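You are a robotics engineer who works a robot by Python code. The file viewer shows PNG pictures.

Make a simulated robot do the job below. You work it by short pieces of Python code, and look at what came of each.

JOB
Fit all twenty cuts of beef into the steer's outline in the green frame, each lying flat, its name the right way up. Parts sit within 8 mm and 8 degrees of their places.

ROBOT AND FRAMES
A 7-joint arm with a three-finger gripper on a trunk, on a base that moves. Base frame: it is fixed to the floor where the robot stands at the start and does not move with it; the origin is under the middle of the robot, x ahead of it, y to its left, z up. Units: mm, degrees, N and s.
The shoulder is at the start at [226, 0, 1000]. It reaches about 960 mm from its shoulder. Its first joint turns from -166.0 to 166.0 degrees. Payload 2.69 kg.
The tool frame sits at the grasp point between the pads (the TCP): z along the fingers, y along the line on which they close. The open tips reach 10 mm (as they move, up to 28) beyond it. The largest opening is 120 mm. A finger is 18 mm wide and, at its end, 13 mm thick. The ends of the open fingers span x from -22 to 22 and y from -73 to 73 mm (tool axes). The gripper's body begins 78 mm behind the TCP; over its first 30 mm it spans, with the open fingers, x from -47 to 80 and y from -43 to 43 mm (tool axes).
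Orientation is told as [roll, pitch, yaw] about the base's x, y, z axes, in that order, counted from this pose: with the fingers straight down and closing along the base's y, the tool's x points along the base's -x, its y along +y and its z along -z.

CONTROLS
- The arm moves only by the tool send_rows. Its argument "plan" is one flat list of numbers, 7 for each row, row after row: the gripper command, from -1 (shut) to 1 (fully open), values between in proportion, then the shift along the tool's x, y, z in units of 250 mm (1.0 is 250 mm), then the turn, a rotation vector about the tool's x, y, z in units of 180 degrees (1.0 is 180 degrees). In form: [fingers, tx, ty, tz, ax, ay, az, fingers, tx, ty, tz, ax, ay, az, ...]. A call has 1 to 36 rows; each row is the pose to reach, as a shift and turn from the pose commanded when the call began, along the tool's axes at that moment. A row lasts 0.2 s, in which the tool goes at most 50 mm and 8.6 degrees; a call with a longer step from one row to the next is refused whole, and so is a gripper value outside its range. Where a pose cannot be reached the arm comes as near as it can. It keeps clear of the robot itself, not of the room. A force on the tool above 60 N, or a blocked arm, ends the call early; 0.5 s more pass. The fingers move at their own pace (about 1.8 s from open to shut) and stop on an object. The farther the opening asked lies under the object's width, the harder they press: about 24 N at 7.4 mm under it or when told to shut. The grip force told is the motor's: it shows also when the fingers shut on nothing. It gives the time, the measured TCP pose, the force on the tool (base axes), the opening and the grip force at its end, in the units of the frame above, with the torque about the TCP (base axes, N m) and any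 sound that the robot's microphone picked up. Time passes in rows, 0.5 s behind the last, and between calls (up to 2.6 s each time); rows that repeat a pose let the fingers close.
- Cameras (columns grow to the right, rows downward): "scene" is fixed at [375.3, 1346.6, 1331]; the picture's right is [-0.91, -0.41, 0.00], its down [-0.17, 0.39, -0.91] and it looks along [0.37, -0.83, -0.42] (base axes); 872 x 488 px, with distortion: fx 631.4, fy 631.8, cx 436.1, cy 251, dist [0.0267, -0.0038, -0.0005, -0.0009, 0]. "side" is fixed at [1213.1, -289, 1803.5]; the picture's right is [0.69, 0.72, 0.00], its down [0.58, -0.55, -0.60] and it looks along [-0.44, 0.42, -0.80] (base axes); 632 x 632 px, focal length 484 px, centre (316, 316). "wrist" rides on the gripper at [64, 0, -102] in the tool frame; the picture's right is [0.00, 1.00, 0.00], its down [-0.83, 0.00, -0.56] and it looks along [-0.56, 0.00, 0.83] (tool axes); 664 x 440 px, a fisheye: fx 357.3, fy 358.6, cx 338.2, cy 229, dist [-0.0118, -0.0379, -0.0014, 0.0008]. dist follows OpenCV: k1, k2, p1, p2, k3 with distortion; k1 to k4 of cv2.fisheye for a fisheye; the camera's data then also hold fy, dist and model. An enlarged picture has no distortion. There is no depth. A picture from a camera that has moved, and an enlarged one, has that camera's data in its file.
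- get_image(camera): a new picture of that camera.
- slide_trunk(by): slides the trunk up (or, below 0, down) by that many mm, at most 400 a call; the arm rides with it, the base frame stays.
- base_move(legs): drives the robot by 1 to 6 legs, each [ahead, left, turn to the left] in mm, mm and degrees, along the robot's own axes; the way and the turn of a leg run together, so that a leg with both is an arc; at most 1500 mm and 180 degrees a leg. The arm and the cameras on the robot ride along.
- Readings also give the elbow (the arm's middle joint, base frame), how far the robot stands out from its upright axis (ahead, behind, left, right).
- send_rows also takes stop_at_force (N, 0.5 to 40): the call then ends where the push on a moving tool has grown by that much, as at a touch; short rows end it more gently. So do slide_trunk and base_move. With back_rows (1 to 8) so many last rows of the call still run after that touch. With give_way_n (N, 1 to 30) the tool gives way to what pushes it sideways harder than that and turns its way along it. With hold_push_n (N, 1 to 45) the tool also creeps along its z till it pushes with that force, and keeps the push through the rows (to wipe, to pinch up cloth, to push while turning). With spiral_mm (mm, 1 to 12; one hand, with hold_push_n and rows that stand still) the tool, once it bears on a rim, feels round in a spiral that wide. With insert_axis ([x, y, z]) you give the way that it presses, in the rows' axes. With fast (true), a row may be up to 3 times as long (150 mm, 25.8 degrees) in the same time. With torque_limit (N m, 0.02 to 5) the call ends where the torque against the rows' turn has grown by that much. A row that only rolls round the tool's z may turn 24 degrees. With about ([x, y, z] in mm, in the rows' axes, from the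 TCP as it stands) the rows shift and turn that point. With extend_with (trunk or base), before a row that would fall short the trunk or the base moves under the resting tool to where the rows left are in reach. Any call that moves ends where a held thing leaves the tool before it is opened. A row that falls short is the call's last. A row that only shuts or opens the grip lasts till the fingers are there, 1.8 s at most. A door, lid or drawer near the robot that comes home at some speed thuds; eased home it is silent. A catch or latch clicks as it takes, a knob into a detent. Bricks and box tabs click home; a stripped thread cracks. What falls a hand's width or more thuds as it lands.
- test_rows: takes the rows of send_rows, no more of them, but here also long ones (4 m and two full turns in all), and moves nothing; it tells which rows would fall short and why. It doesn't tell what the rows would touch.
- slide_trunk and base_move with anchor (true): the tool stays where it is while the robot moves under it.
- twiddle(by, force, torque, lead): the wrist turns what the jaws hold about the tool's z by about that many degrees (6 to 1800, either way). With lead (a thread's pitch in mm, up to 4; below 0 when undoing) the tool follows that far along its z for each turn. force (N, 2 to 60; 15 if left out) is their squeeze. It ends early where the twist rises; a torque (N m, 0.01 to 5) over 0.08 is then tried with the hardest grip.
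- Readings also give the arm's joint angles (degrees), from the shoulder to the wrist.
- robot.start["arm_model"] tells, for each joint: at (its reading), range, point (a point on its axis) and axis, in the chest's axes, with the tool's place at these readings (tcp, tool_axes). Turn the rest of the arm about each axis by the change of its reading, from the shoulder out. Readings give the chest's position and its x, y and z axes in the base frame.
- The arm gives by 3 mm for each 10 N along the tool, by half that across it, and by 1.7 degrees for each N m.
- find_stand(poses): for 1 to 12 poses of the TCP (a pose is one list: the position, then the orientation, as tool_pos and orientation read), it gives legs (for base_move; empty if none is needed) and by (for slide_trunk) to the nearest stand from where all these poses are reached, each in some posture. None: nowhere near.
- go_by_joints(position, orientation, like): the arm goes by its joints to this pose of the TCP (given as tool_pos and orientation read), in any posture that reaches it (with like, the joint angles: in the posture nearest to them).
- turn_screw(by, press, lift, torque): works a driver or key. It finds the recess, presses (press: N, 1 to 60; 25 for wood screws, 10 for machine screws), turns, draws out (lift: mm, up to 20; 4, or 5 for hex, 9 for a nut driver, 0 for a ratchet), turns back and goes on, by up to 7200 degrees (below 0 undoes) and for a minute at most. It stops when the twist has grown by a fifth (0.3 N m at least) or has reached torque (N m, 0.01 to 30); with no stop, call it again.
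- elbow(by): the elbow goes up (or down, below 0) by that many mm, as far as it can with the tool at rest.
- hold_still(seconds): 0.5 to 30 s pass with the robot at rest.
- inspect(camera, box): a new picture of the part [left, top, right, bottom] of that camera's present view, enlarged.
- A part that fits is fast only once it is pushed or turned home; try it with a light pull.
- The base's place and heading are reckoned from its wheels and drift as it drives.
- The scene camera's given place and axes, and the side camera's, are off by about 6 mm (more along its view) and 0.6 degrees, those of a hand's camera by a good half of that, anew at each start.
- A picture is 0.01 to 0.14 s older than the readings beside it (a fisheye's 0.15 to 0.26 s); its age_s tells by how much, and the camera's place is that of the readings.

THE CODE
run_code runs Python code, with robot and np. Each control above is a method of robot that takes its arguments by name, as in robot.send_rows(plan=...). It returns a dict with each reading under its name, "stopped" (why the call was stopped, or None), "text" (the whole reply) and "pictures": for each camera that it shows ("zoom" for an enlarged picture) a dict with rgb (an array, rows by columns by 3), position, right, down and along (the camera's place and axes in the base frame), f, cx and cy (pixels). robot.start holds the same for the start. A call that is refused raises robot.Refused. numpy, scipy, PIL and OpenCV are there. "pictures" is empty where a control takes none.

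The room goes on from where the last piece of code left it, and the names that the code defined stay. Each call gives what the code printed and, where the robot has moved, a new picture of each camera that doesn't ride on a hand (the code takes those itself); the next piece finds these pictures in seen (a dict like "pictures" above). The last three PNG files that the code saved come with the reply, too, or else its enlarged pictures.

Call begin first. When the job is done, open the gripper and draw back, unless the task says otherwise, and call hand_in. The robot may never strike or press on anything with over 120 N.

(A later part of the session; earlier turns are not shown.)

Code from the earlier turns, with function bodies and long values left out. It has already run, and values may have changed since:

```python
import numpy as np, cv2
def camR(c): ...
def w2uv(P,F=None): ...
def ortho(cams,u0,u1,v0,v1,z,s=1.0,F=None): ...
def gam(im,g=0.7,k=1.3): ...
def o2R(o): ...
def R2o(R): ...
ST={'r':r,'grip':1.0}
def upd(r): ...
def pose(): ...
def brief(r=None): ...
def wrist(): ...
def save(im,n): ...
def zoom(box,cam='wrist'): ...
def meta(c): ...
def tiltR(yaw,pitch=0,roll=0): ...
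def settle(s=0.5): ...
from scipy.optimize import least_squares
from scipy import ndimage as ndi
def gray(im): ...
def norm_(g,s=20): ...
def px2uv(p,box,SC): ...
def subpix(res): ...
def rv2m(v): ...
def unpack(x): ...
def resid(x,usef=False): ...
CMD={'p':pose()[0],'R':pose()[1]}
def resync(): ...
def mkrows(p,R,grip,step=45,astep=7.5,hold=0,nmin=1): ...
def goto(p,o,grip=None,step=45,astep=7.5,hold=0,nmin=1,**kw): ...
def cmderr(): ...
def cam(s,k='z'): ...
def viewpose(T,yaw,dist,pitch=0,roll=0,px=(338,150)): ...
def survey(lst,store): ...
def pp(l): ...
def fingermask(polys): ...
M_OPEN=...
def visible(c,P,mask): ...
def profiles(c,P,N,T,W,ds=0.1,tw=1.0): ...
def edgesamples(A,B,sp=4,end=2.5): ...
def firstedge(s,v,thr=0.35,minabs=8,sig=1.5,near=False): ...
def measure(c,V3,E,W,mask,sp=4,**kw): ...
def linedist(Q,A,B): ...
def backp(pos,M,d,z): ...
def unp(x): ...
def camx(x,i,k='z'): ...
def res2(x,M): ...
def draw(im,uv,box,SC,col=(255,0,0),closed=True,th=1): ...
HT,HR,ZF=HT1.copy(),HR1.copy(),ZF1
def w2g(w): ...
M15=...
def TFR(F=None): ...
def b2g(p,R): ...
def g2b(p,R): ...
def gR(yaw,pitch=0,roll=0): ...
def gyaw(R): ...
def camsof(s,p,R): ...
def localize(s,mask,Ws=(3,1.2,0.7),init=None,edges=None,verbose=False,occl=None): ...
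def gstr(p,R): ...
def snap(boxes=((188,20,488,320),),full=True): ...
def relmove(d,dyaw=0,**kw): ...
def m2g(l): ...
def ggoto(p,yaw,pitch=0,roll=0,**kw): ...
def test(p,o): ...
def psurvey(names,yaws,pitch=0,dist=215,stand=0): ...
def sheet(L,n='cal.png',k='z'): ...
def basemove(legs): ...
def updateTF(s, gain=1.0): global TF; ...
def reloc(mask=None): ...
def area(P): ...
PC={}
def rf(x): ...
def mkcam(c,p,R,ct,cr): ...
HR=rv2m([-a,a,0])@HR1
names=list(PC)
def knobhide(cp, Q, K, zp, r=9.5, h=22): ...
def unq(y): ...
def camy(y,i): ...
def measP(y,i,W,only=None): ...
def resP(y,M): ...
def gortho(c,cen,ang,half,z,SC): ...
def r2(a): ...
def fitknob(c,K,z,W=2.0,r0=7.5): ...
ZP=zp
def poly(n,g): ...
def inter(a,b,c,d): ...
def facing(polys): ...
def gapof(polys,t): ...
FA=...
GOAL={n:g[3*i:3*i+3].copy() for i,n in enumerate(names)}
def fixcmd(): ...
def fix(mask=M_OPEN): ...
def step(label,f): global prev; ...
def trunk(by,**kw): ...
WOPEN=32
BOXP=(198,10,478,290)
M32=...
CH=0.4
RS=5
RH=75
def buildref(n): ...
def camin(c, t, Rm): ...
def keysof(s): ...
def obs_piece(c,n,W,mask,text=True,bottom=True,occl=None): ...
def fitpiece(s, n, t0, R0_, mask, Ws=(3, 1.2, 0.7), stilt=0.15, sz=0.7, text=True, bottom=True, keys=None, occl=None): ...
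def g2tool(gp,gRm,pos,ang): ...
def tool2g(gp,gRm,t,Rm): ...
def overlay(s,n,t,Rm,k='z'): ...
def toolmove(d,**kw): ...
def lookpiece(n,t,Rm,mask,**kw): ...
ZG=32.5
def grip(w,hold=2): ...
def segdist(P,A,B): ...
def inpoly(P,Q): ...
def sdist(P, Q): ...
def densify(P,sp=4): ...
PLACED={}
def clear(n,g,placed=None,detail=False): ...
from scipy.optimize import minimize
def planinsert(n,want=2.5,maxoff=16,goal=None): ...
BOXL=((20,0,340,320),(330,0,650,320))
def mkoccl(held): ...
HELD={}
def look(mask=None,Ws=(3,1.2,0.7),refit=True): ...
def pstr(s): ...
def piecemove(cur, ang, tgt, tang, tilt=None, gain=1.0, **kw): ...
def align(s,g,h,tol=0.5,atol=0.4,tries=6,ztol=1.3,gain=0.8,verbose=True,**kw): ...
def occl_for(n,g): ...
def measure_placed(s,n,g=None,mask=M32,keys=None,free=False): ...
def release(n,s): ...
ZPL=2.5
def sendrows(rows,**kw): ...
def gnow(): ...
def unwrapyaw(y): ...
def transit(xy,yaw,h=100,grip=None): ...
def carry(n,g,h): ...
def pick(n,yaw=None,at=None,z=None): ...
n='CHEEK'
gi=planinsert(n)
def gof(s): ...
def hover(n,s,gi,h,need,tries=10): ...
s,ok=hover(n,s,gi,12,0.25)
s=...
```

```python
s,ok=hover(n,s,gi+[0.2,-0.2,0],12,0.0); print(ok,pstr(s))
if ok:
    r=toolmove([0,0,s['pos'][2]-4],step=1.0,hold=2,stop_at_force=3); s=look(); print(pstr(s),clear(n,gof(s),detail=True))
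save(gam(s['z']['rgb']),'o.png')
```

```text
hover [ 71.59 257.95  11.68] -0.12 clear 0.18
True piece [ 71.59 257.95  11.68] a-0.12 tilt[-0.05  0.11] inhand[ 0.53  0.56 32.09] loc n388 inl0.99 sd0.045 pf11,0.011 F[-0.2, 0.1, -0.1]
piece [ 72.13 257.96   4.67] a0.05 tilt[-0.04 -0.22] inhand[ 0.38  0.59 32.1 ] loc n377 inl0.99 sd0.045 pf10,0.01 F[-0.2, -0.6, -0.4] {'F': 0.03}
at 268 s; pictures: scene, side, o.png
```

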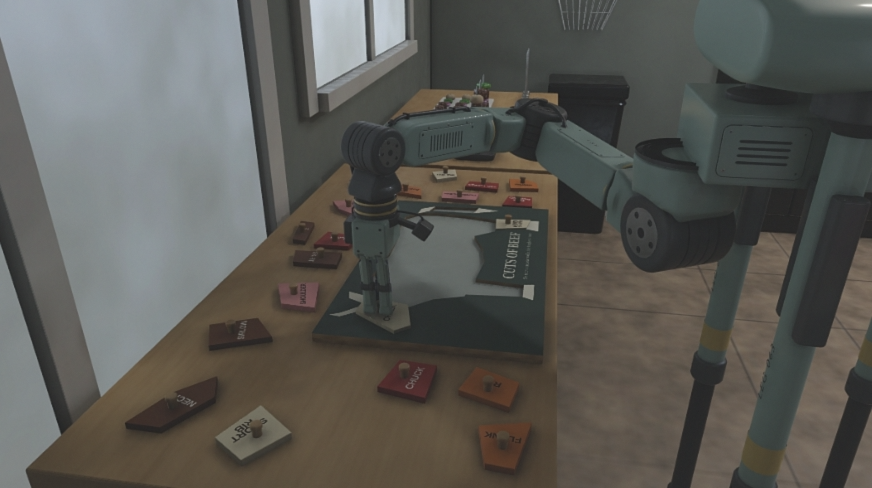

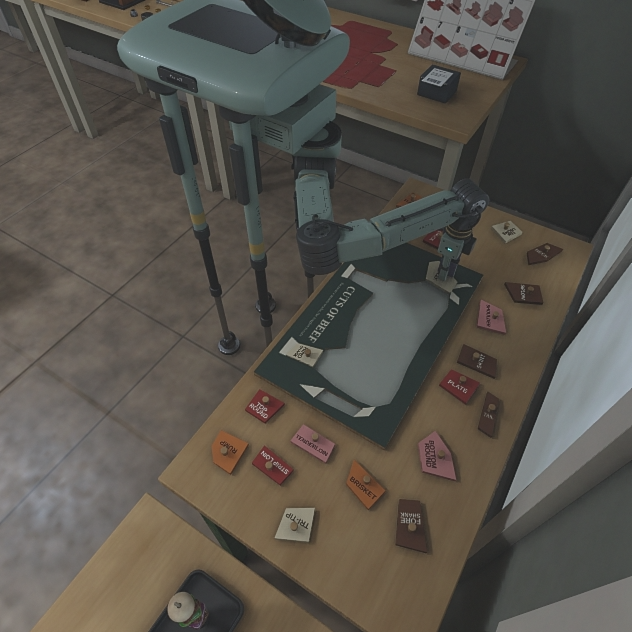

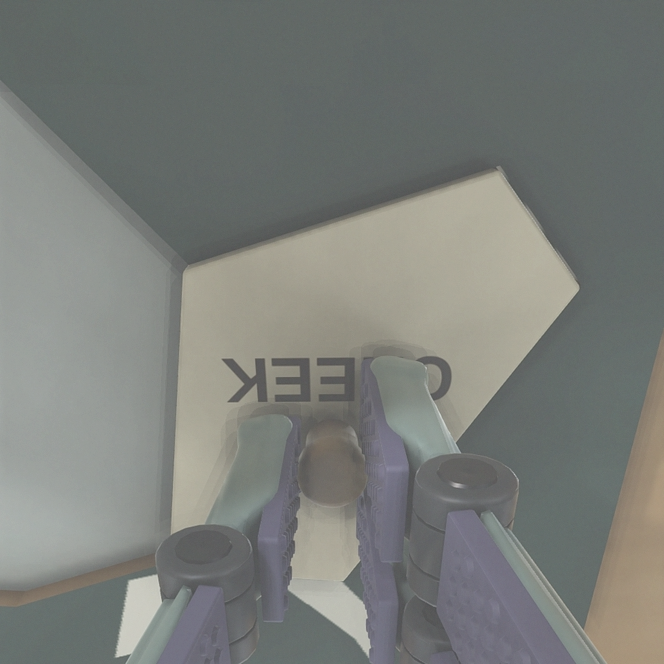

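```python
def room(n,g):
    rest={m:GOAL[m] for m in names if m not in PLACED and m!=n}; d=clear(n,g,rest,True); d.pop('F'); return min(d.values()) if d else 9
def plantarget(n):
    g0=GOAL[n]
    def cost(x): return -min(room(n,g0+x),2.1)+5*max(0,0.35-clear(n,g0+x))+0.3*np.hypot(x[0],x[1])+0.5*abs(x[2])
    r=minimize(cost,np.zeros(3),method='Nelder-Mead',options=dict(xatol=0.03,fatol=0.003,initial_simplex=np.vstack([np.zeros(3),np.diag([0.6,0.6,0.2])]),maxfev=200)); return g0+r.x
def seat(n,s,gt,tries=5,need=1.2):
    for it in range(tries):
        g=gof(s); rm=room(n,g)
        if rm>=min(need,room(n,gt)-0.2) and np.linalg.norm(g[:2]-gt[:2])<1.2 and abs(g[2]-gt[2])<0.8 and s['pos'][2]<ZPL+1.3: break
        far=np.linalg.norm(g[:2]-gt[:2])>2
        piecemove(s['pos'],s['ang'],[gt[0],gt[1],ZPL+0.6 if s['pos'][2]>ZPL+1.0 else s['pos'][2]],gt[2] if abs(gt[2]-g[2])>0.3 else g[2],gain=1.0 if far else 0.9,step=2.5,hold=3,stop_at_force=5)
        s=look(); print('  seat',s['pos'].round(2),round(s['ang'],2),'tilt',s['tilt'].round(1),'clear',round(clear(n,gof(s)),2),'room',round(room(n,gof(s)),2),ST['r']['ft_force'])
    return s
gt=plantarget(n); print(gt.round(2),room(n,gt),clear(n,gt))
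s=seat(n,s,gt); s=release(n,s); save(gam(s['z']['rgb']),'o.png')
```

```text
[ 7.1150e+01  2.5826e+02 -2.0000e-01] 1.52 0.35641690291481365
  seat [ 71.11 257.69   2.52] 0.06 tilt [0.1 0. ] clear 0.04 room 1.31 [-0.7, 0.2, 0.2]
CHEEK lies at [ 71.14 257.83   2.02] 0.03 tilt [0.35 0.43] off goal [-0.2  -0.41  0.24] {'ne': 63, 'np': 29, 'edge': {0: -0.0, 1: -0.03, 2: -0.01, 3: 0.07}, 'pt': 0.01, 'x': array([ 0.02,  0.13, -0.48, -0.43,  0.35, -0.03])} {'F': 0.17}
at 272 s; pictures: scene, side, o.png
```

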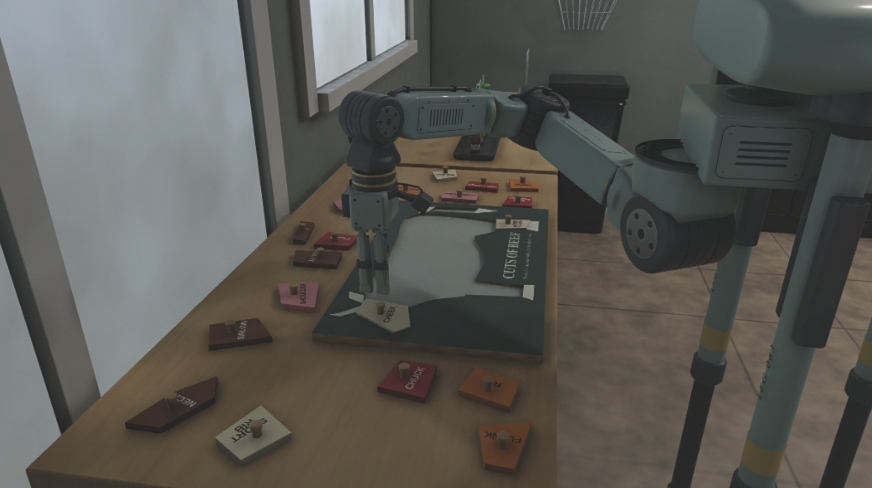

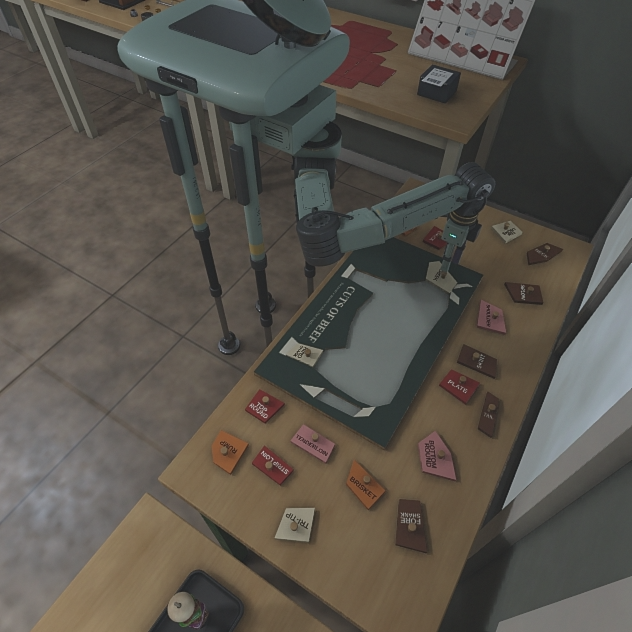

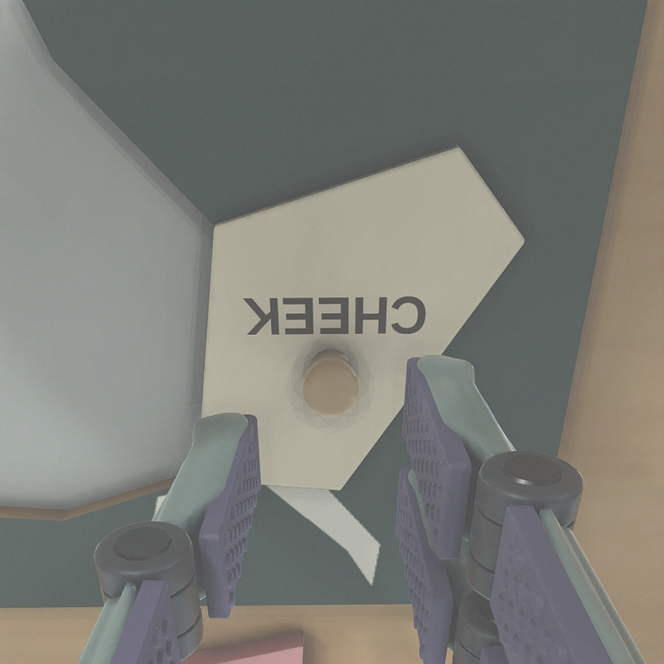

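```python
ZPL=2.3
def lower(n,s,gi,hh=15,need=None):
    cmax=clear(n,gi); need=min(1.2,0.45*cmax) if need is None else need
    for attempt in range(3):
        s,ok=hover(n,s,gi,hh,need)
        if not ok and clear(n,gof(s))<0: raise RuntimeError('not clear')
        r=toolmove([0,0,s['pos'][2]-4.2],step=1.8,hold=2,stop_at_force=3); s=look(); print('  down',pstr(s),clear(n,gof(s),detail=True))
        if s['pos'][2]<7 and np.abs(s['tilt']).max()<2: return s
        print('  blocked'); toolmove([0,0,-4],hold=2); s=look()
        raise RuntimeError('blocked')
def place(n,**kw):
    gi=planinsert(n,**kw); gt=plantarget(n); print(n,'insert',(gi-GOAL[n]).round(2),clear(n,gi,detail=True),'target',(gt-GOAL[n]).round(2))
    carry(n,gi,28); s=look(Ws=(6,3,1.2,0.7)); print('  over',pstr(s)); updateTF(s,0.5)
    assert s['info']['n']>100 and s['info']['inl']>0.85 and s['info']['sd'][:3].max()<0.25
    s=lower(n,s,gi); s=seat(n,s,gt); s=release(n,s); save(np.hstack([gam(s[k]['rgb']) for k in ('z1','z','z2')]),'o.png'); return s
n='NECK'; print(test(*g2b([*PC[n]['knob'],27],gR(PC[n]['ang'])))); print(test(*g2b([*PC[n]['knob'],100],gR(PC[n]['ang']))))
pick(n); s=place(n)
```

```text
every row is in reach
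every row is in reach
NECK seen [-0.82 -0.65 63.14] {'ne': 74, 'np': 19, 'edge': {0: 0.01, 1: 0.19, 2: 0.02, 3: -0.01, 4: -0.02}, 'pt': 0.01, 'x': array([ 0.  , -0.34,  0.79,  0.55,  0.01, -0.07])}
  before [-0.74  0.5  32.14] held [-0.32  0.54 31.02] {'ne': 37, 'np': 5, 'edge': {1: 0.1, 2: -0.01, 3: 0.02, 4: -0.0}, 'pt': 0.025, 'x': array([-0.04, -0.42,  1.12, -0.62, -0.33, -1.24])} w 13.9 13.9 gf 7.2
NECK insert [ 3.26 -1.69 -0.01] {'F': 2.5, 'CHEEK': 4.83} target [-0.87  0.11 -0.01]
  over piece [139.3  257.38  28.03] a0.03 tilt[ 0.25 -0.08] inhand[-0.32  0.57 30.94] loc n427 inl1.0 sd0.061 pf5,0.025 F[0.0, -0.3, 0.3]
  hover [136.02 255.76  19.4 ] 0.24 clear 0.95
  hover [136.99 261.06  11.95] -1.14 clear -0.18
  hover [135.68 255.97  17.18] 0.32 clear 0.85
  hover [135.99 255.77  18.74] 0.79 clear 1.01
poor piece fit {'ne': 32, 'np': 3, 'edge': {2: 0.21, 3: -0.01, 4: -0.0}, 'pt': 0.087, 'x': array([ 0.16, -2.35,  3.79,  0.06, -4.5 ,  1.47])}
  hover [135.37 258.67  15.61] -0.24 clear 1.96
   touch: stopped in row 3:  [-0.5, 0.5, 0.0]
poor piece fit {'ne': 32, 'np': 3, 'edge': {2: 0.2, 3: -0.04, 4: 0.0}, 'pt': 0.085, 'x': array([ 0.02, -2.25,  3.89,  0.39, -3.85,  1.41])}
  down piece [135.36 258.69  14.88] a-0.21 tilt[-8.79  2.8 ] inhand[ 3.76  1.5  24.66] loc n347 inl1.0 sd0.071 pf3,0.085 F[-0.5, 0.5, 0.0] {'F': 1.93, 'CHEEK': 3.88}
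  blocked
poor piece fit {'ne': 38, 'np': 4, 'edge': {1: -0.28, 2: 0.05, 3: 0.01, 4: 0.0}, 'pt': 0.519, 'x': array([-0.73, -0.95,  2.71,  0.62,  1.25,  0.87])}
Traceback (most recent call last):
  File "code42", line 18, in <module>
    pick(n); s=place(n)
               ~~~~~^^^
  File "code42", line 16, in place
    s=lower(n,s,gi); s=seat(n,s,gt); s=release(n,s); save(np.hstack([gam(s[k]['rgb']) for k in ('z1','z','z2')]),'o.png'); return s
  File "code42", line 11, in lower
    raise RuntimeError('blocked')
RuntimeError: blocked
at 295 s; pictures: scene, side, held.png
```

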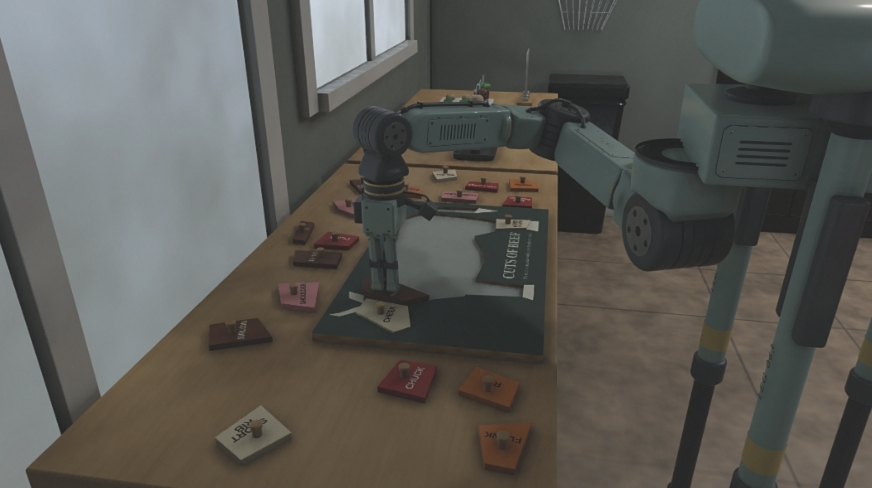

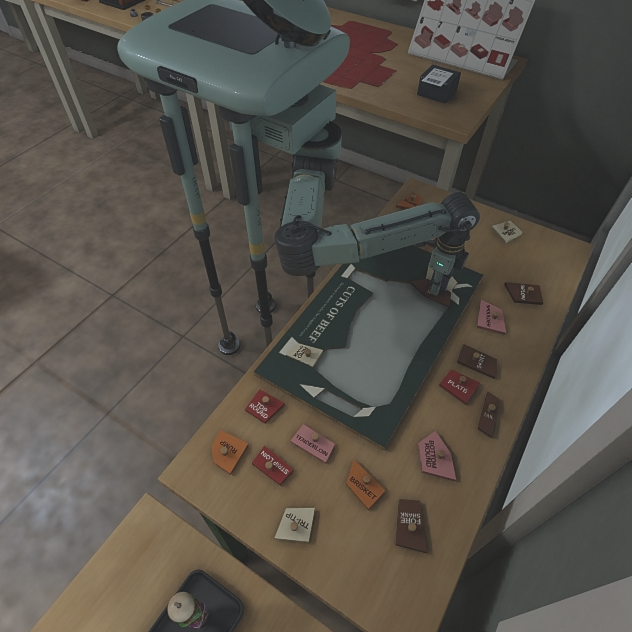

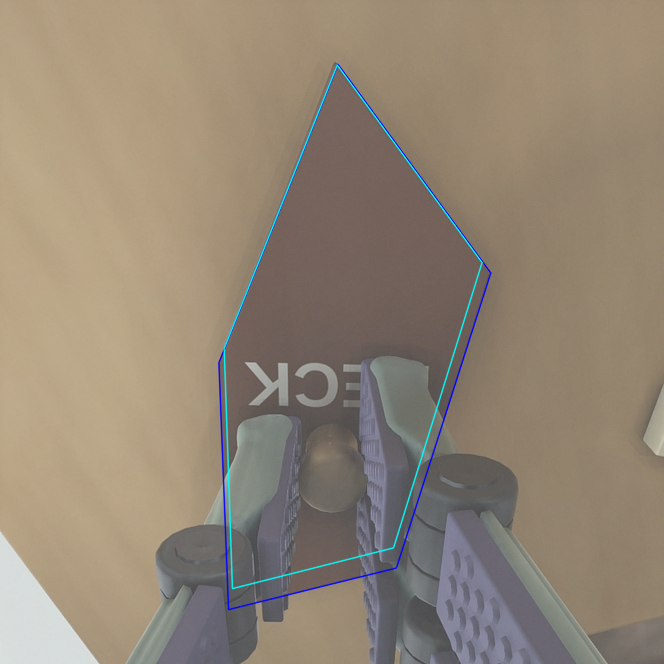

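```python
s=snap((BOXP,)+BOXL,False)
t0_=np.array([-0.32,0.55,32.1]); gp,gRm=b2g(s['p'],s['R']); R0_=gRm.T@rv2m([0,0,0.0])
t,Rm,info=fitpiece(s,n,t0_,R0_,M15,stilt=0.3,sz=0.3,bottom=False,keys=['z']); print(t.round(2),info,brief())
localize(s,M15,occl=mkoccl((n,t,Rm))); print(tool2g(s['gp'],s['gR'],t,Rm))
save(np.hstack([gam(s['z']['rgb']),overlay(s,n,t,Rm)]),'o.png')
z=zoom([350,260,440,330],'scene'); save(gam(z['rgb']),'z2.png')
```

```text
[ 0.14  1.5  29.62] {'ne': 56, 'np': 5, 'edge': {0: 0.03, 1: 0.19, 2: 0.0, 3: 0.1, 4: -0.12}, 'pt': 0.048, 'x': array([-0.94, -0.45,  2.48,  1.85,  0.36,  0.61])} t=295.3 pos=[832.9, 515.3, 857.5] o=[0.3, 0.0, 13.3] F=[-0.8, 0.4, -0.1] w=13.2 gf=7.0 q=[68.4, 96.5, -79.6, 116.0, 100.5, -96.1, 48.9] elb=[635.0, 215.9, 1047.6] stop=None
(array([135.4390898 , 262.41197319,  13.51922209]), np.float64(0.6058054051103593), array([ 0.35981826, -1.89108397]))
at 295 s; pictures: o.png, z2.png
```

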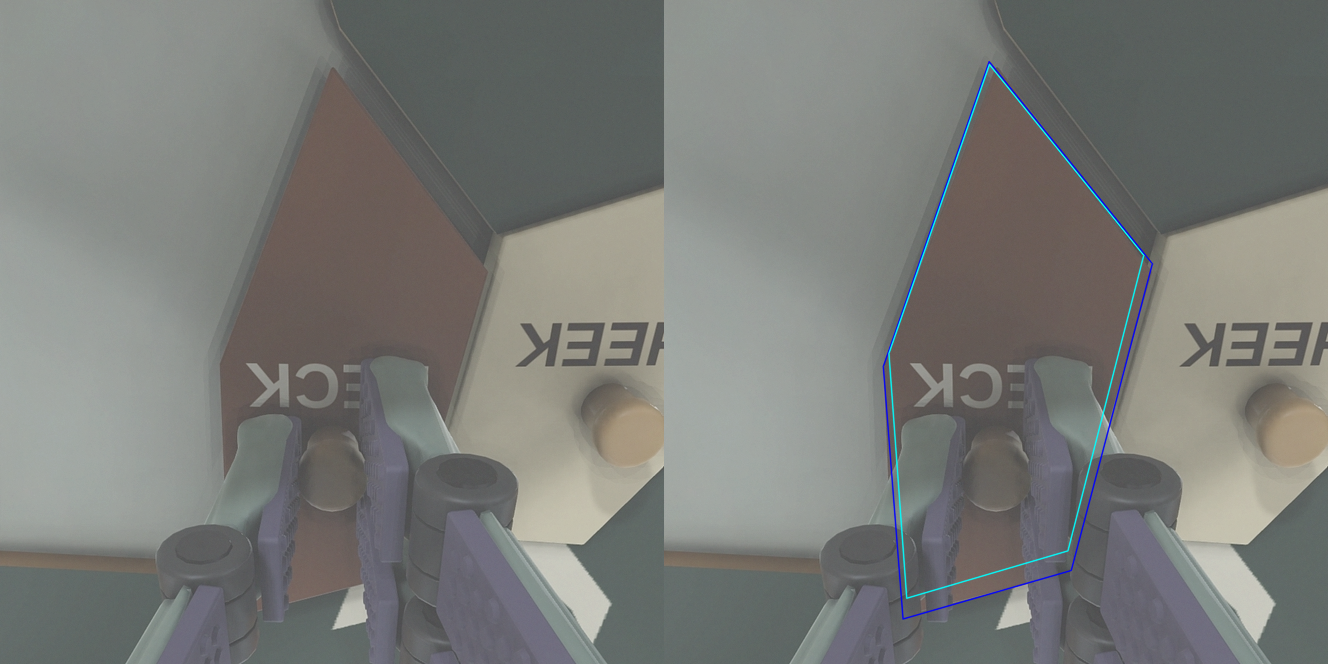

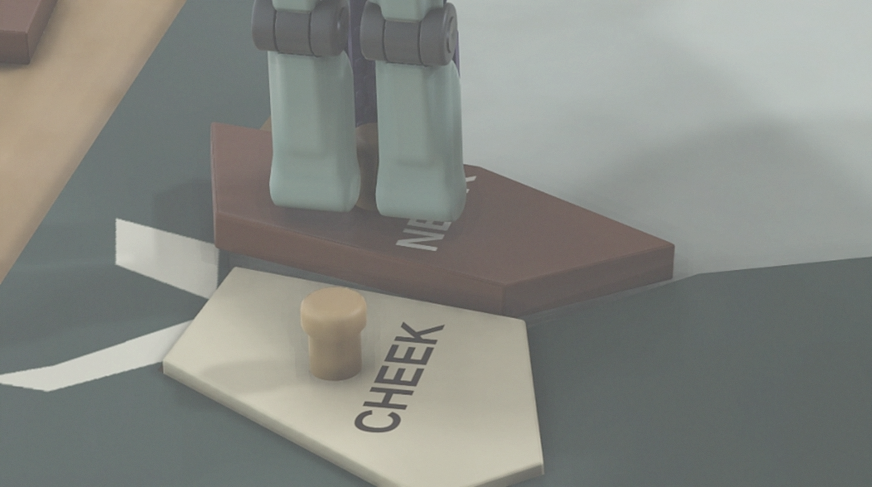

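```python
def chromaedge(s,v,minabs=4,thr=0.3):
    n0=max(3,int(0.5/(s[1]-s[0]))); c0=v[:,:n0].mean(1); c0/=np.linalg.norm(c0,axis=1)[:,None]+1e-6
    e=v-(v*c0[:,None]).sum(2)[...,None]*c0[:,None]
    return firstedge(s,e,thr=thr,minabs=minabs,sig=1.5)
def measurec(c,V3,E,W,mask,sp=3):
    Ps,Ns,Ts,Es=[],[],[],[]
    for e,(a,b) in enumerate(E):
        P,N,T=edgesamples(V3[a],V3[b],sp,end=3+0.5*W); Ps.append(P);Ns.append(N);Ts.append(T);Es+=[e]*len(P)
    P,N,T,Es=np.vstack(Ps),np.vstack(Ns),np.vstack(Ts),np.array(Es); W2=W+0.6
    ok=visible(c,P+N*W2,mask)&visible(c,P-N*W2,mask); P,N,T,Es=P[ok],N[ok],T[ok],Es[ok]
    if not len(P): return np.zeros(0,int),np.zeros((0,3)),np.zeros(0)
    s,v=profiles(c,P,N,T,W2,tw=1.3); o,st=chromaedge(s,v); k=~np.isnan(o)&(abs(np.nan_to_num(o))<=W)
    Q=P[k]+N[k]*o[k,None]; d=(Q-c['position'])@camR(c).T
    return Es[k],d/np.linalg.norm(d,axis=1)[:,None],o[k]
newL={}
for m_ in names:
    q=PC[m_]; c=camin(q['cam'],np.r_[q['knob'],ZP],rv2m([0,0,q['ang']])); L=q['L']; k=len(L); Ee=np.array([(i,(i+1)%k) for i in range(k)])
    es,d,o=measurec(c,np.c_[L,np.zeros(k)],Ee,1.6,M_OPEN,sp=2); Q=backp(c['position'],camR(c),d,0)
    lines=[];txt=[]
    for i in range(k):
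        A,B=L[i],L[(i+1)%k]; Ln=np.linalg.norm(B-A); T=(B-A)/Ln; N=np.array([T[1],-T[0]]); f=(Q[es==i,:2]-A)@T/Ln; oo=o[es==i]
        r=least_squares(lambda x:np.r_[(x[0]+(x[1]-x[0])*f-oo)/0.08,x/3],[np.median(oo)]*2,loss='cauchy'); lines.append((A+N*r.x[0],B+N*r.x[1])); txt.append(f"{r.x[0]:+.2f}/{r.x[1]:+.2f}({np.median(abs(r.fun[:-2]))*0.08:.2f})")
    newL[m_]=np.array([inter(*lines[i-1],*lines[i]) for i in range(k)]); print(m_,c['position'].round(0),' '.join(txt))
```

```text
SHOULDER [  3.  -6. 217.] -0.54/-0.50(0.03) -0.50/-0.45(0.01) +0.00/-0.14(0.10) -0.47/-0.47(0.02)
SKIRT [ -4. -11. 218.] +0.26/+0.45(0.06) -0.05/-0.01(0.02) +0.63/+0.11(0.03) -0.56/-0.03(0.01)
PLATE [  1. -10. 218.] -0.45/+0.29(0.14) +0.05/+0.06(0.02) +0.00/+0.10(0.02) -0.62/+0.38(0.02)
TAIL [  0.  -7. 218.] -0.33/-0.58(0.32) +0.73/+0.04(0.04) +0.05/-0.04(0.02) -0.56/-0.49(0.05)
BOTTOM [ -1.  -6. 217.] -0.67/-0.89(0.12) -0.39/-0.47(0.01) -0.52/-0.43(0.01) -0.00/+0.10(0.02) -0.68/-1.01(0.03)
FORE [ -2.  -7. 216.] -0.01/-0.04(0.01) -0.09/-0.00(0.14) -0.02/+0.00(0.02) -0.44/-0.34(0.04)
BRISKET [  2.  -6. 217.] -0.49/-0.90(0.09) -0.55/-0.40(0.02) -0.57/-0.29(0.03) -0.53/-0.56(0.01)
TRITIP [ -3.  -9. 216.] +0.01/+0.03(0.01) +0.01/-0.00(0.01) +0.01/+0.01(0.01) +0.00/+0.14(0.01)
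STRIP [ -5. -10. 216.] -0.52/-0.51(0.04) +0.25/-0.09(0.02) -0.02/+0.00(0.01) -0.39/-0.44(0.08)
TENDER [  4.  -7. 215.] -0.43/-0.99(0.08) -0.52/-0.46(0.02) -0.01/+0.02(0.01) -0.61/-0.81(0.01)
TOP [  5.  -8. 217.] -0.53/-0.59(0.07) -0.50/+0.15(0.10) -0.02/+0.00(0.01) -0.40/-0.51(0.03)
RUMP [ -4.  -9. 215.] -0.53/-0.64(0.01) -0.56/-0.34(0.03) -0.54/-0.25(0.04) +0.34/+0.07(0.03) -0.60/-0.68(0.09)
SIRLOIN [  4. -11. 219.] +0.33/+0.57(0.03) +0.05/+0.05(0.02) +0.38/+0.37(0.05) -0.13/+0.01(0.02)
NECK [  7. -16. 218.] +0.88/+0.08(0.08) +0.36/+0.04(0.04) -0.40/-0.30(0.01) +0.44/+0.47(0.04) +0.48/+0.50(0.01)
SHORTRIB [-10. -12. 217.] -0.53/-0.54(0.01) +0.00/+0.04(0.01) +0.00/+0.03(0.01) -0.00/+0.00(0.01)
HIND [  6. -12. 217.] -0.50/-0.54(0.02) +0.00/+0.01(0.01) +0.01/+0.02(0.01) -0.01/-0.00(0.01)
CHUCK [  7.  -2. 219.] +0.01/+0.44(0.05) -0.37/-0.16(0.03) +0.36/+0.37(0.03) -0.33/-0.24(0.02)
CHEEK [  7.  -8. 219.] -0.00/-0.00(0.01) +0.05/-0.01(0.01) +0.01/+0.08(0.02) +0.03/-0.00(0.01) +0.00/-0.01(0.01)
FLANK [  4. -12. 218.] -0.43/-0.41(0.01) -0.44/-0.41(0.02) -0.24/-0.49(0.04) -0.40/-0.38(0.01)
RIB [  6. -14. 217.] -0.44/-0.41(0.02) -0.47/-0.42(0.02) -0.31/-0.08(0.07) -0.37/-0.38(0.01)
at 295 s; pictures: none, as the robot has not moved
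```

```python
def strips(c,L,W=2.5,SCn=24):
    out=[]
    for i in range(len(L)):
        A,B=np.r_[L[i],0],np.r_[L[(i+1)%len(L)],0]; T=(B-A)/np.linalg.norm(B-A); N=np.array([T[1],-T[0],0]); f=np.linspace(0.05,0.95,60)
        s_,v=profiles(c,A+f[:,None]*(B-A),np.tile(N,(60,1)),np.tile(T,(60,1)),W,ds=1/SCn,tw=1)
        v=np.clip((v-v.mean())*2.5+128,0,255).astype(np.uint8); v[:4,len(s_)//2]=(255,0,0); v[-4:,len(s_)//2]=(255,0,0); out.append(np.pad(v,((0,3),(0,4),(0,0))))
    out+=[np.zeros_like(out[0])]*(5-len(out)); return np.hstack(out)
ims=[]
for m_ in names:
    q=PC[m_]; c=camin(q['cam'],np.r_[q['knob'],ZP],rv2m([0,0,q['ang']])); im=strips(c,q['L']); im=np.pad(im,((0,0),(130,0),(0,0))); cv2.putText(im,m_,(2,35),0,0.7,(255,255,255),2); ims.append(im)
save(np.hstack([np.vstack(ims[:10]),np.vstack(ims[10:])]),'o.png')
```

```text
at 295 s; pictures: o.png
```

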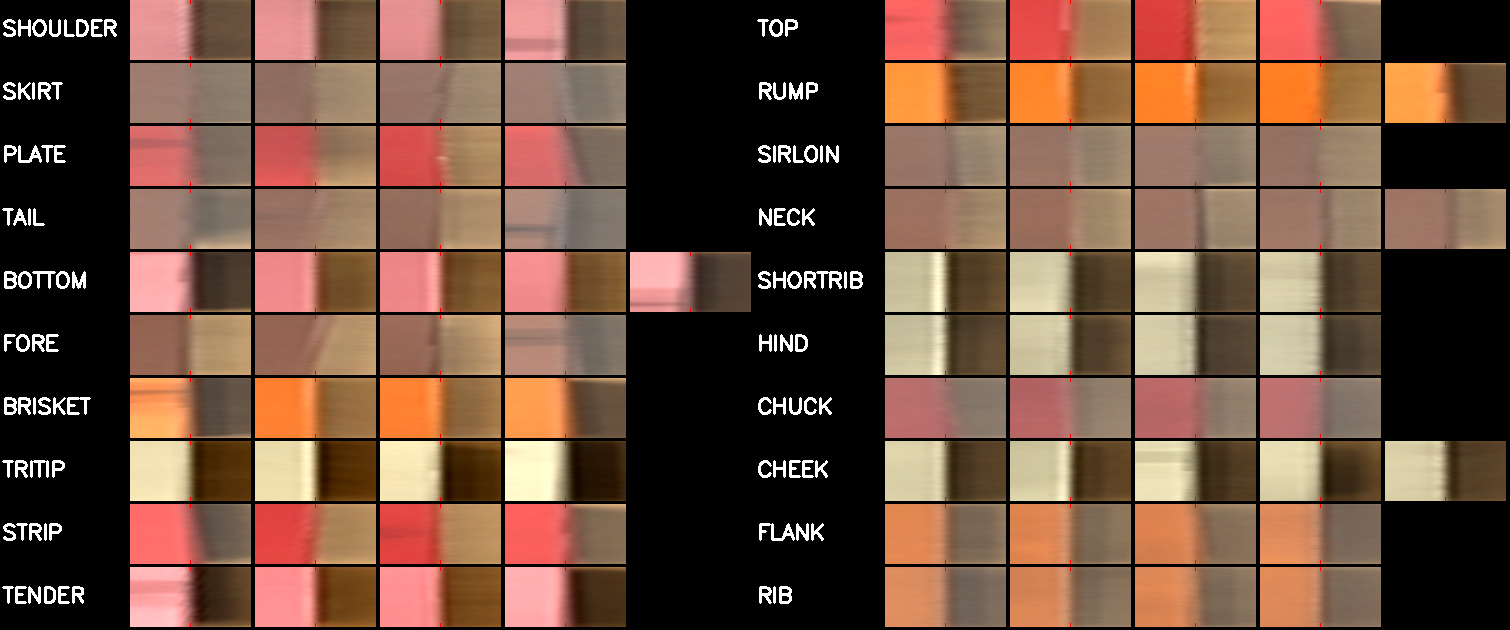

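```python
def outeredge(s,v):
    # outermost place where the colour stops being the table's (shadows keep its hue) and becomes the piece's
    ch=np.log(v+2); ch=ch-ch.mean(2,keepdims=True); ds=s[1]-s[0]; n0=int(0.5/ds)
    cin=ch[:,:n0].mean(1); cout=ch[:,-n0:].mean(1); D=cin-cout
    a=((ch-cout[:,None])*D[:,None]).sum(2)/((D*D).sum(1)[:,None]+1e-9)
    g=-ndi.gaussian_filter1d(a,1.2,axis=1,order=1,mode='nearest')/ds; out=np.full(len(v),np.nan)
    for i,x in enumerate(g):
        pk=np.where((x[1:-1]>x[:-2])&(x[1:-1]>=x[2:])&(x[1:-1]>0.5*x.max()))[0]+1
        if len(pk): k=pk[-1]; out[i]=s[k]+ds*0.5*(x[k-1]-x[k+1])/(x[k-1]-2*x[k]+x[k+1])
    return out
def refitshape(cs,L,W=1.8,mask=M_OPEN,verbose=''):
    k=len(L); lines=[];txt=[]
    for i in range(k):
        A,B=L[i],L[(i+1)%k]; Ln=np.linalg.norm(B-A); T=(B-A)/Ln; N=np.array([T[1],-T[0]]); F_=[];O_=[]
        for c in cs:
            if (c['position'][:2]-A)@N>1: continue
            P,N3,T3=edgesamples(np.r_[A,0],np.r_[B,0],2,end=4); ok=visible(c,P+W*N3,mask)&visible(c,P-W*N3,mask)&~knobhide(c['position'],P,np.zeros((1,2)),0,r=10.5)
            if not ok.any(): continue
            s_,v=profiles(c,P[ok],N3[ok],T3[ok],W,tw=2); o=outeredge(s_,v); kk=~np.isnan(o); F_+=list(((P[ok,:2]-A)@T/Ln)[kk]); O_+=list(o[kk])
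        f,oo=np.array(F_),np.array(O_)
        if len(f)<3: lines.append((A,B)); txt.append('--'); continue
        best=min((least_squares(lambda x:np.r_[(x[0]+(x[1]-x[0])*f-oo)/0.08,x/3],x0,loss='cauchy') for x0 in ([np.median(oo)]*2,np.polyval(np.polyfit(f,oo,1),[0,1]))),key=lambda r:r.cost); r=best
        lines.append((A+N*r.x[0],B+N*r.x[1])); txt.append(f"{r.x[0]:+.2f}/{r.x[1]:+.2f}({np.median(abs(r.fun[:-2]))*0.08:.2f})")
    if verbose: print(verbose,' '.join(txt))
    return np.array([inter(*lines[i-1],*lines[i]) for i in range(k)])
oldL={m_:PC[m_]['L'].copy() for m_ in names}
for m_ in names:
    q=PC[m_]; c=camin(q['cam'],np.r_[q['knob'],ZP],rv2m([0,0,q['ang']])); L=refitshape([c],oldL[m_],verbose=m_); newL[m_]=L
def layout():
    g=np.r_[np.array([GOAL[n] for n in names]).ravel(),1.3,0.6]
    def rg(g):
        ps={n:poly(n,g[3*i:3*i+3]) for i,n in enumerate(names)}
        return np.array([gapof(ps,t)-(g[-1] if t[3]=='F' else g[-2]) for t in FA])/0.15
    sol=least_squares(rg,g,loss='soft_l1'); print('gaps',sol.x[-2:],'rms',(sol.fun*0.15).std(),'max',abs(sol.fun*0.15).max())
    ed={}
    for t,r_ in zip(FA,sol.fun*0.15): ed.setdefault((t[0],t[1],t[3]),[]).append(r_)
    for k,v in ed.items():
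        if max(np.abs(v))>0.25: print(k,np.round([v[0],v[-1]],2))
    return {n:sol.x[3*i:3*i+3].copy() for i,n in enumerate(names)}
for m_ in names: PC[m_]['L']=newL[m_]
G2=layout(); print(np.round([G2[m_]-GOAL[m_] for m_ in names],2).tolist())
```

```text
SHOULDER +0.40/+0.36(0.02) +0.32/+0.23(0.02) +0.25/+0.16(0.02) +0.40/+0.36(0.01)
SKIRT +0.25/+0.40(0.05) -0.13/-0.24(0.06) +0.54/+0.04(0.05) -0.47/-0.04(0.04)
PLATE +0.24/+0.22(0.05) +0.07/+0.03(0.03) -0.02/+0.09(0.02) -0.33/+0.37(0.01)
TAIL +0.13/+0.05(0.12) +0.75/-0.06(0.05) +0.08/-0.11(0.08) -0.39/-0.52(0.03)
BOTTOM +0.46/+0.46(0.01) +0.17/+0.16(0.01) +0.18/+0.14(0.01) +0.14/+0.17(0.01) +0.42/+0.46(0.01)
FORE -0.04/-0.20(0.02) +0.81/-0.24(0.05) -0.13/-0.03(0.03) +0.31/+0.33(0.01)
BRISKET +0.36/+0.47(0.01) +0.44/+0.30(0.01) +0.38/+0.27(0.02) +0.44/+0.46(0.02)
TRITIP +0.11/+0.12(0.00) +0.12/+0.09(0.00) +0.10/+0.09(0.00) +0.13/+0.25(0.01)
STRIP +0.34/+0.44(0.03) +0.21/-0.13(0.01) -0.06/-0.04(0.01) +0.31/+0.41(0.05)
TENDER +0.43/+0.44(0.03) +0.14/+0.15(0.01) +0.11/+0.15(0.01) +0.37/+0.57(0.02)
TOP +0.34/+0.34(0.04) +0.33/-0.06(0.03) -0.06/-0.06(0.01) +0.26/+0.34(0.02)
RUMP +0.42/+0.51(0.03) +0.41/+0.34(0.00) +0.39/+0.29(0.01) +0.28/+0.10(0.02) +0.45/+0.53(0.03)
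SIRLOIN +0.27/+0.52(0.02) +0.08/+0.06(0.03) +0.33/+0.37(0.04) -0.20/+0.04(0.04)
NECK +0.81/+0.17(0.05) +0.44/+0.08(0.07) +0.27/+0.41(0.01) +0.37/+0.46(0.02) +0.39/+0.46(0.04)
SHORTRIB +0.09/+0.09(0.01) +0.10/+0.12(0.01) +0.07/+0.09(0.01) +0.07/+0.10(0.01)
HIND +0.10/+0.08(0.01) +0.08/+0.08(0.00) +0.07/+0.07(0.01) +0.07/+0.11(0.02)
CHUCK +0.09/+0.45(0.03) +0.30/-0.25(0.04) +0.35/+0.36(0.03) +0.23/+0.25(0.05)
CHEEK +0.08/+0.08(0.00) +0.12/+0.07(0.01) +0.08/+0.14(0.01) +0.06/+0.05(0.01) +0.08/+0.09(0.01)
FLANK +0.36/+0.33(0.02) +0.36/+0.31(0.01) +0.38/+0.30(0.03) +0.33/+0.33(0.01)
RIB +0.33/+0.37(0.01) +0.40/+0.29(0.01) +0.29/+0.42(0.03) +0.31/+0.30(0.01)
gaps [0.82863911 0.57620148] rms 0.08533074257498438 max 0.3527516757845899
('SKIRT', 3, 'F') [0.31 0.32]
('TAIL', 1, 'F') [0.04 0.35]
('TAIL', 3, 'F') [0.07 0.31]
('RIB', 1, 'TENDER') [-0.16 -0.25]
[[0.23, -0.19, 0.21], [0.04, 0.11, 0.06], [0.38, 0.01, 0.4], [0.44, -0.17, -0.13], [-0.08, 0.05, -0.24], [0.21, 0.03, 0.09], [0.49, -0.36, 0.19], [-0.0, 0.33, 0.11], [-0.29, 0.01, 0.32], [-0.53, -0.26, 0.43], [-0.23, -0.29, -0.2], [-0.19, -0.1, -0.04], [-0.41, -0.31, 0.3], [-0.15, -0.3, 0.11], [-0.09, -0.23, 0.26], [-0.06, 0.31, -0.14], [-0.27, -0.15, 0.28], [0.01, -0.01, -0.0], [0.12, 0.19, -0.05], [-0.34, -0.32, 0.05]]
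at 295 s; pictures: none, as the robot has not moved
```

```python
def inset(L,d):
    k=len(L); ls=[]
    for i in range(k):
        A,B=L[i],L[(i+1)%k]; T=(B-A)/np.linalg.norm(B-A); N=np.array([T[1],-T[0]]); ls.append((A-d*N,B-d*N))
    return np.array([inter(*ls[i-1],*ls[i]) for i in range(k)])
for m_ in names: PC[m_]['L']=inset(newL[m_],0.07)
GOAL=G2
def buildref(n):
    q=PC[n]; im=gray(gortho(q['cam'],q['knob'],q['ang'],RH,ZP+CH,RS)); m=np.zeros(im.shape,np.uint8); L=q['L']
    cv2.fillPoly(m,[np.c_[(L[:,0]+RH)*RS,(RH-L[:,1])*RS].astype(np.int32)],255); m=cv2.erode(m,np.ones((6*RS,6*RS),np.uint8)); m[:int((RH+10)*RS)]=0
    pts=cv2.goodFeaturesToTrack(cv2.GaussianBlur(im,(0,0),1.5),110,0.12,8,mask=m,blockSize=7).reshape(-1,2).astype(int)
    q['ref']=im; q['pts']=pts
for m_ in names: buildref(m_)
def obs_piece(c,n,W,mask,text=True,edges=True,occl=None):
    q=PC[n]; L=q['L']; m=len(L); cp=c['position']; out=[]
    if edges and W<1.5:
        for i in range(m):
            A,B=np.r_[L[i],0],np.r_[L[(i+1)%m],0]; P,N,T=edgesamples(A,B,2.5,end=4)
            if (cp-A)@N[0]>0: continue
            W2=1.5; ok=visible(c,P+W2*N,mask)&visible(c,P-W2*N,mask)&~knobhide(cp,P,np.zeros((1,2)),0,r=11)
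            if not ok.any(): continue
            s_,v=profiles(c,P[ok],N[ok],T[ok],W2,tw=1.3); o=outeredge(s_,v); k=~np.isnan(o); Q=(P[ok]+N[ok]*(o[:,None]-0.05))[k]
            for d in (Q-cp)@camR(c).T: out.append((i,0,*(d/np.linalg.norm(d))))
    eo=np.array(out).reshape(-1,5); po=[]
    g=gray(gortho(c,(0,0),0,RH,CH,RS)); hh=1.8 if W<1.5 else 2.8; h=int(hh*RS); Wp=int(W*RS)+2; pts=q['pts']
    XY=np.c_[(pts[:,0]+0.5)/RS-RH,RH-(pts[:,1]+0.5)/RS,np.full(len(pts),CH)]
    ok=~knobhide(cp,XY,np.zeros((1,2)),0,r=8+hh)
    for dx,dy in((1,1),(1,-1),(-1,1),(-1,-1)): ok&=visible(c,XY+[dx*hh*0.8,dy*hh*0.8,0],mask)
    for (x,y),X_ in zip(pts[ok],XY[ok]):
        l,mv=subpix(cv2.matchTemplate(g[y-h-Wp:y+h+Wp+1,x-h-Wp:x+h+Wp+1],q['ref'][y-h:y+h+1,x-h:x+h+1],cv2.TM_CCOEFF_NORMED))
        if mv>0.9:
            Q=X_+np.array([l[0]-Wp,-(l[1]-Wp),0])/RS; d=camR(c)@(Q-cp); po.append((*X_[:2],*(d/np.linalg.norm(d))))
    return eo,np.array(po).reshape(-1,5)
def fitpiece(s,n,t0,R0_,mask,Ws=(3,1.2,0.7),stilt=0.15,sz=0.7,edges=True,keys=None,x0=None,**kw):
    L=PC[n]['L']; m=len(L); x=np.zeros(6) if x0 is None else np.array(x0,float); cs=[mkcam(s[k],np.zeros(3),np.eye(3),HT,HR) for k in (keys or keysof(s))]
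    for W in Ws:
        O=[obs_piece(camin(c,t0+R0_@x[:3],R0_@rv2m(x[3:])),n,W,mask,True,edges) for c in cs]
        eo=np.vstack([o[0] for o in O]); po=np.vstack([o[1] for o in O]); ei=eo[:,0].astype(int); sc=max(1,W*W/1.5)
        if W>1.5 and len(po)>=3:   # coarse: start from the median shift
            t=t0+R0_@x[:3]; Rm=R0_@rv2m(x[3:]); x[:2]+=np.median(backp(Rm.T@(HT-t),HR@Rm,po[:,2:],CH)[:,:2]-po[:,:2],0)
        def f(x):
            t=t0+R0_@x[:3]; Rm=R0_@rv2m(x[3:]); cp=Rm.T@(HT-t); M=HR@Rm
            r1=linedist(backp(cp,M,eo[:,2:],eo[:,1]),L[ei],L[(ei+1)%m])/(0.35*sc) if len(eo) else []
            r2_=((backp(cp,M,po[:,2:],CH)[:,:2]-po[:,:2])/(0.08*sc)).ravel() if len(po) else []
            r=np.r_[r1,r2_]; r=np.sign(r)*np.sqrt(np.log1p(r*r))
            return np.r_[r,x[:2]/10,x[2]/sz,x[3:5]/stilt,x[5]/10]
        sol=least_squares(f,x); x=sol.x
    r_=sol.fun; ne=len(eo)
    info=dict(ne=ne,np=len(po),edge={int(i):round(float(np.median(r_[:ne][ei==i])*0.35),2) for i in set(ei)},pt=round(float(np.median(abs(r_[ne:ne+2*len(po)])))*0.08,3) if len(po) else 9,x=x.round(2))
    return t0+R0_@x[:3],R0_@rv2m(x[3:]),info
def fitheld(s):
    t,Rm,info=fitpiece(s,HELD['n'],HELD['t0'],HELD['R0'],M15,Ws=(2,0.8,0.6),stilt=0.3,sz=0.15,edges=False,keys=['z'],x0=HELD.get('x'))
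    if info['np']>=5 and info['pt']<0.06: HELD['t'],HELD['R'],HELD['x']=t,Rm,info['x']
    else: raise RuntimeError(f'poor in-hand fit {info}')
    return info
def look(mask=None,Ws=(3,1.2,0.7)):
    mask=(M15 if HELD else M32) if mask is None else mask
    s=snap((BOXP,)+BOXL,False); held=None; ST['s']=s
    if HELD: s['pinfo']=fitheld(s); held=(HELD['n'],HELD['t'],HELD['R'])
    localize(s,mask,Ws=Ws,occl=mkoccl(held))
    if HELD: s['pos'],s['ang'],s['tilt']=tool2g(s['gp'],s['gR'],HELD['t'],HELD['R'])
    return s
HELD.update(t0=np.array([-0.5,0.5,32.14]),R0=gR(0).T@rv2m([0,0,0]),x=None)
toolmove([0,0,-6],hold=3)
s=look(); print(pstr(s),s['pinfo']); save(overlay(s,n,HELD['t'],HELD['R']),'o.png')
print(measure_placed(s,'CHEEK',mask=M15,keys=['z']),PLACED['CHEEK'])
```

```text
piece [136.42 262.5   17.04] a-1.50 tilt[ 0.32 -0.15] inhand[-0.94  0.75 32.16] loc n399 inl1.0 sd0.055 pf9,0.036 F[-0.3, 0.2, 0.7] {'ne': 0, 'np': 9, 'edge': {}, 'pt': 0.036, 'x': array([-0.25,  0.44, -0.02,  0.09,  0.03, -0.8 ])}
(array([ 70.97152063, 257.87839062,   2.30311844]), np.float64(-0.033184308197212464), array([ 0.00849545, -0.03778477]), {'ne': 9, 'np': 27, 'edge': {1: 0.01, 2: 0.13}, 'pt': 0.006, 'x': array([-0.17,  0.05,  0.  ,  0.04,  0.01, -0.07])}) [7.11372476e+01 2.57825119e+02 3.45315323e-02]
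at 296 s; pictures: scene, side, o.png
```

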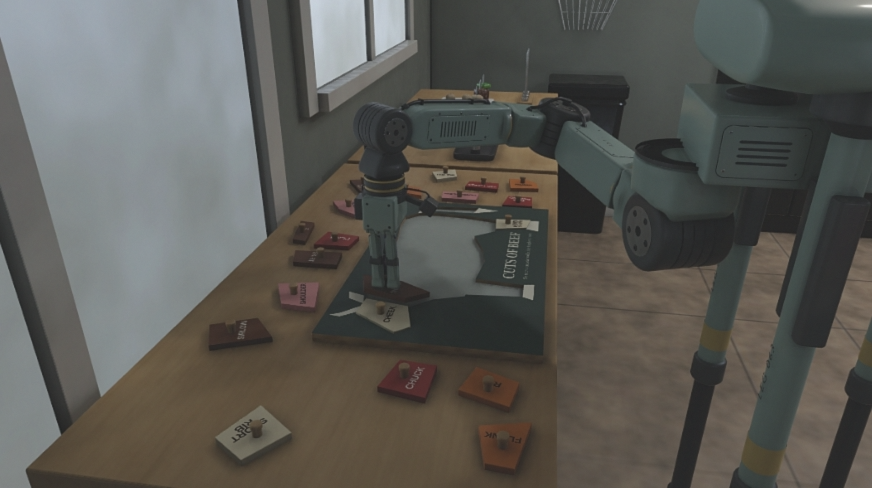

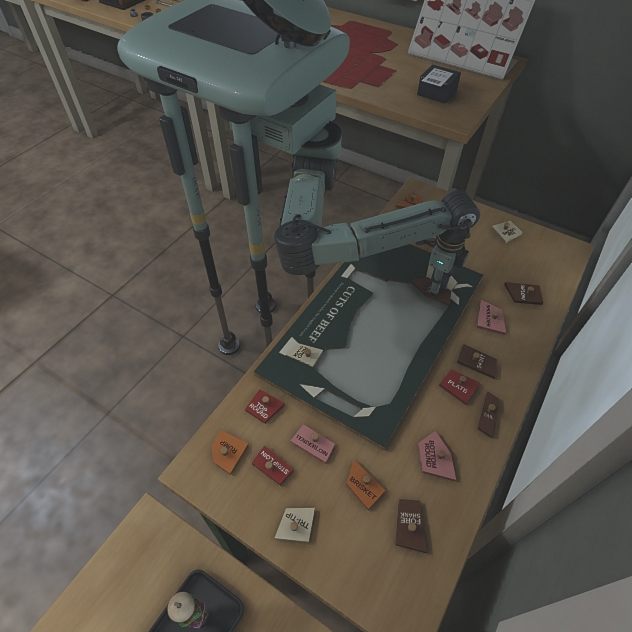

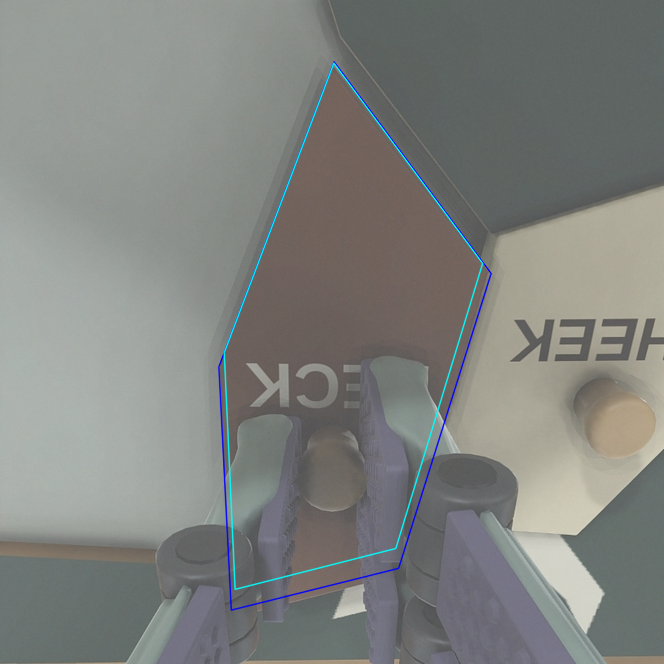

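```python
HEAD=np.array([0,0,16.5])
def fitpiece(s,n,t0,R0_,mask,Ws=(3,1.2,0.7),stilt=0.15,sz=0.7,sxy=10,edges=True,keys=None,x0=None,piv=np.zeros(3),**kw):
    L=PC[n]['L']; m=len(L); x=np.zeros(6) if x0 is None else np.array(x0,float); cs=[mkcam(s[k],np.zeros(3),np.eye(3),HT,HR) for k in (keys or keysof(s))]
    def P_(x): Rx=rv2m(x[3:]); return t0+R0_@(x[:3]+piv-Rx@piv),R0_@Rx
    for W in Ws:
        O=[obs_piece(camin(c,*P_(x)),n,W,mask,True,edges) for c in cs]
        eo=np.vstack([o[0] for o in O]); po=np.vstack([o[1] for o in O]); ei=eo[:,0].astype(int); sc=max(1,W*W/1.0)
        if W>1.5 and len(po)>=3 and sxy>2:   # coarse: start from the median shift
            t,Rm=P_(x); x[:2]+=np.median(backp(Rm.T@(HT-t),HR@Rm,po[:,2:],CH)[:,:2]-po[:,:2],0)
        def f(x):
            t,Rm=P_(x); cp=Rm.T@(HT-t); M=HR@Rm
            r1=linedist(backp(cp,M,eo[:,2:],eo[:,1]),L[ei],L[(ei+1)%m])/(0.35*sc) if len(eo) else []
            r2_=((backp(cp,M,po[:,2:],CH)[:,:2]-po[:,:2])/(0.08*sc)).ravel() if len(po) else []
            r=np.r_[r1,r2_]; r=np.sign(r)*np.sqrt(np.log1p(r*r))
            return np.r_[r,x[:2]/sxy,x[2]/sz,x[3:5]/stilt,x[5]/10]
        sol=least_squares(f,x); x=sol.x
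    r_=sol.fun; ne=len(eo)
    info=dict(ne=ne,np=len(po),edge={int(i):round(float(np.median(r_[:ne][ei==i])*0.35),2) for i in set(ei)},pt=round(float(np.median(abs(r_[ne:ne+2*len(po)])))*0.08,3) if len(po) else 9,x=x.round(3))
    return (*P_(x),info)
def fitheld(s):
    t,Rm,info=fitpiece(s,HELD['n'],HELD['t0'],HELD['R0'],M15,Ws=(2,1.2,0.6),stilt=1.5,sz=0.15,sxy=0.2,edges=True,keys=['z'],x0=HELD.get('x'),piv=HEAD)
    if info['np']>=5 and info['pt']<0.06: HELD['t'],HELD['R'],HELD['x']=t,Rm,info['x']
    else: raise RuntimeError(f'poor in-hand fit {info}')
    return info
HELD['x']=None
for it in range(2): print(fitheld(s))
print(tool2g(s['gp'],s['gR'],HELD['t'],HELD['R']))
save(overlay(s,n,HELD['t'],HELD['R']),'o.png')
```

```text
{'ne': 54, 'np': 9, 'edge': {0: 0.0, 1: -0.15, 2: 0.12, 3: -0.06, 4: 0.02}, 'pt': 0.01, 'x': array([-0.055, -0.161, -0.033,  3.283,  0.621, -0.532])}
{'ne': 54, 'np': 9, 'edge': {0: 0.0, 1: -0.15, 2: 0.19, 3: -0.05, 4: 0.03}, 'pt': 0.01, 'x': array([-0.052, -0.185, -0.021,  3.381,  0.632, -0.531])}
(array([136.45120968, 262.85351295,  17.07523311]), np.float64(-1.2112690933970471), array([ 0.87392523, -3.44623908]))
at 296 s; pictures: o.png
```

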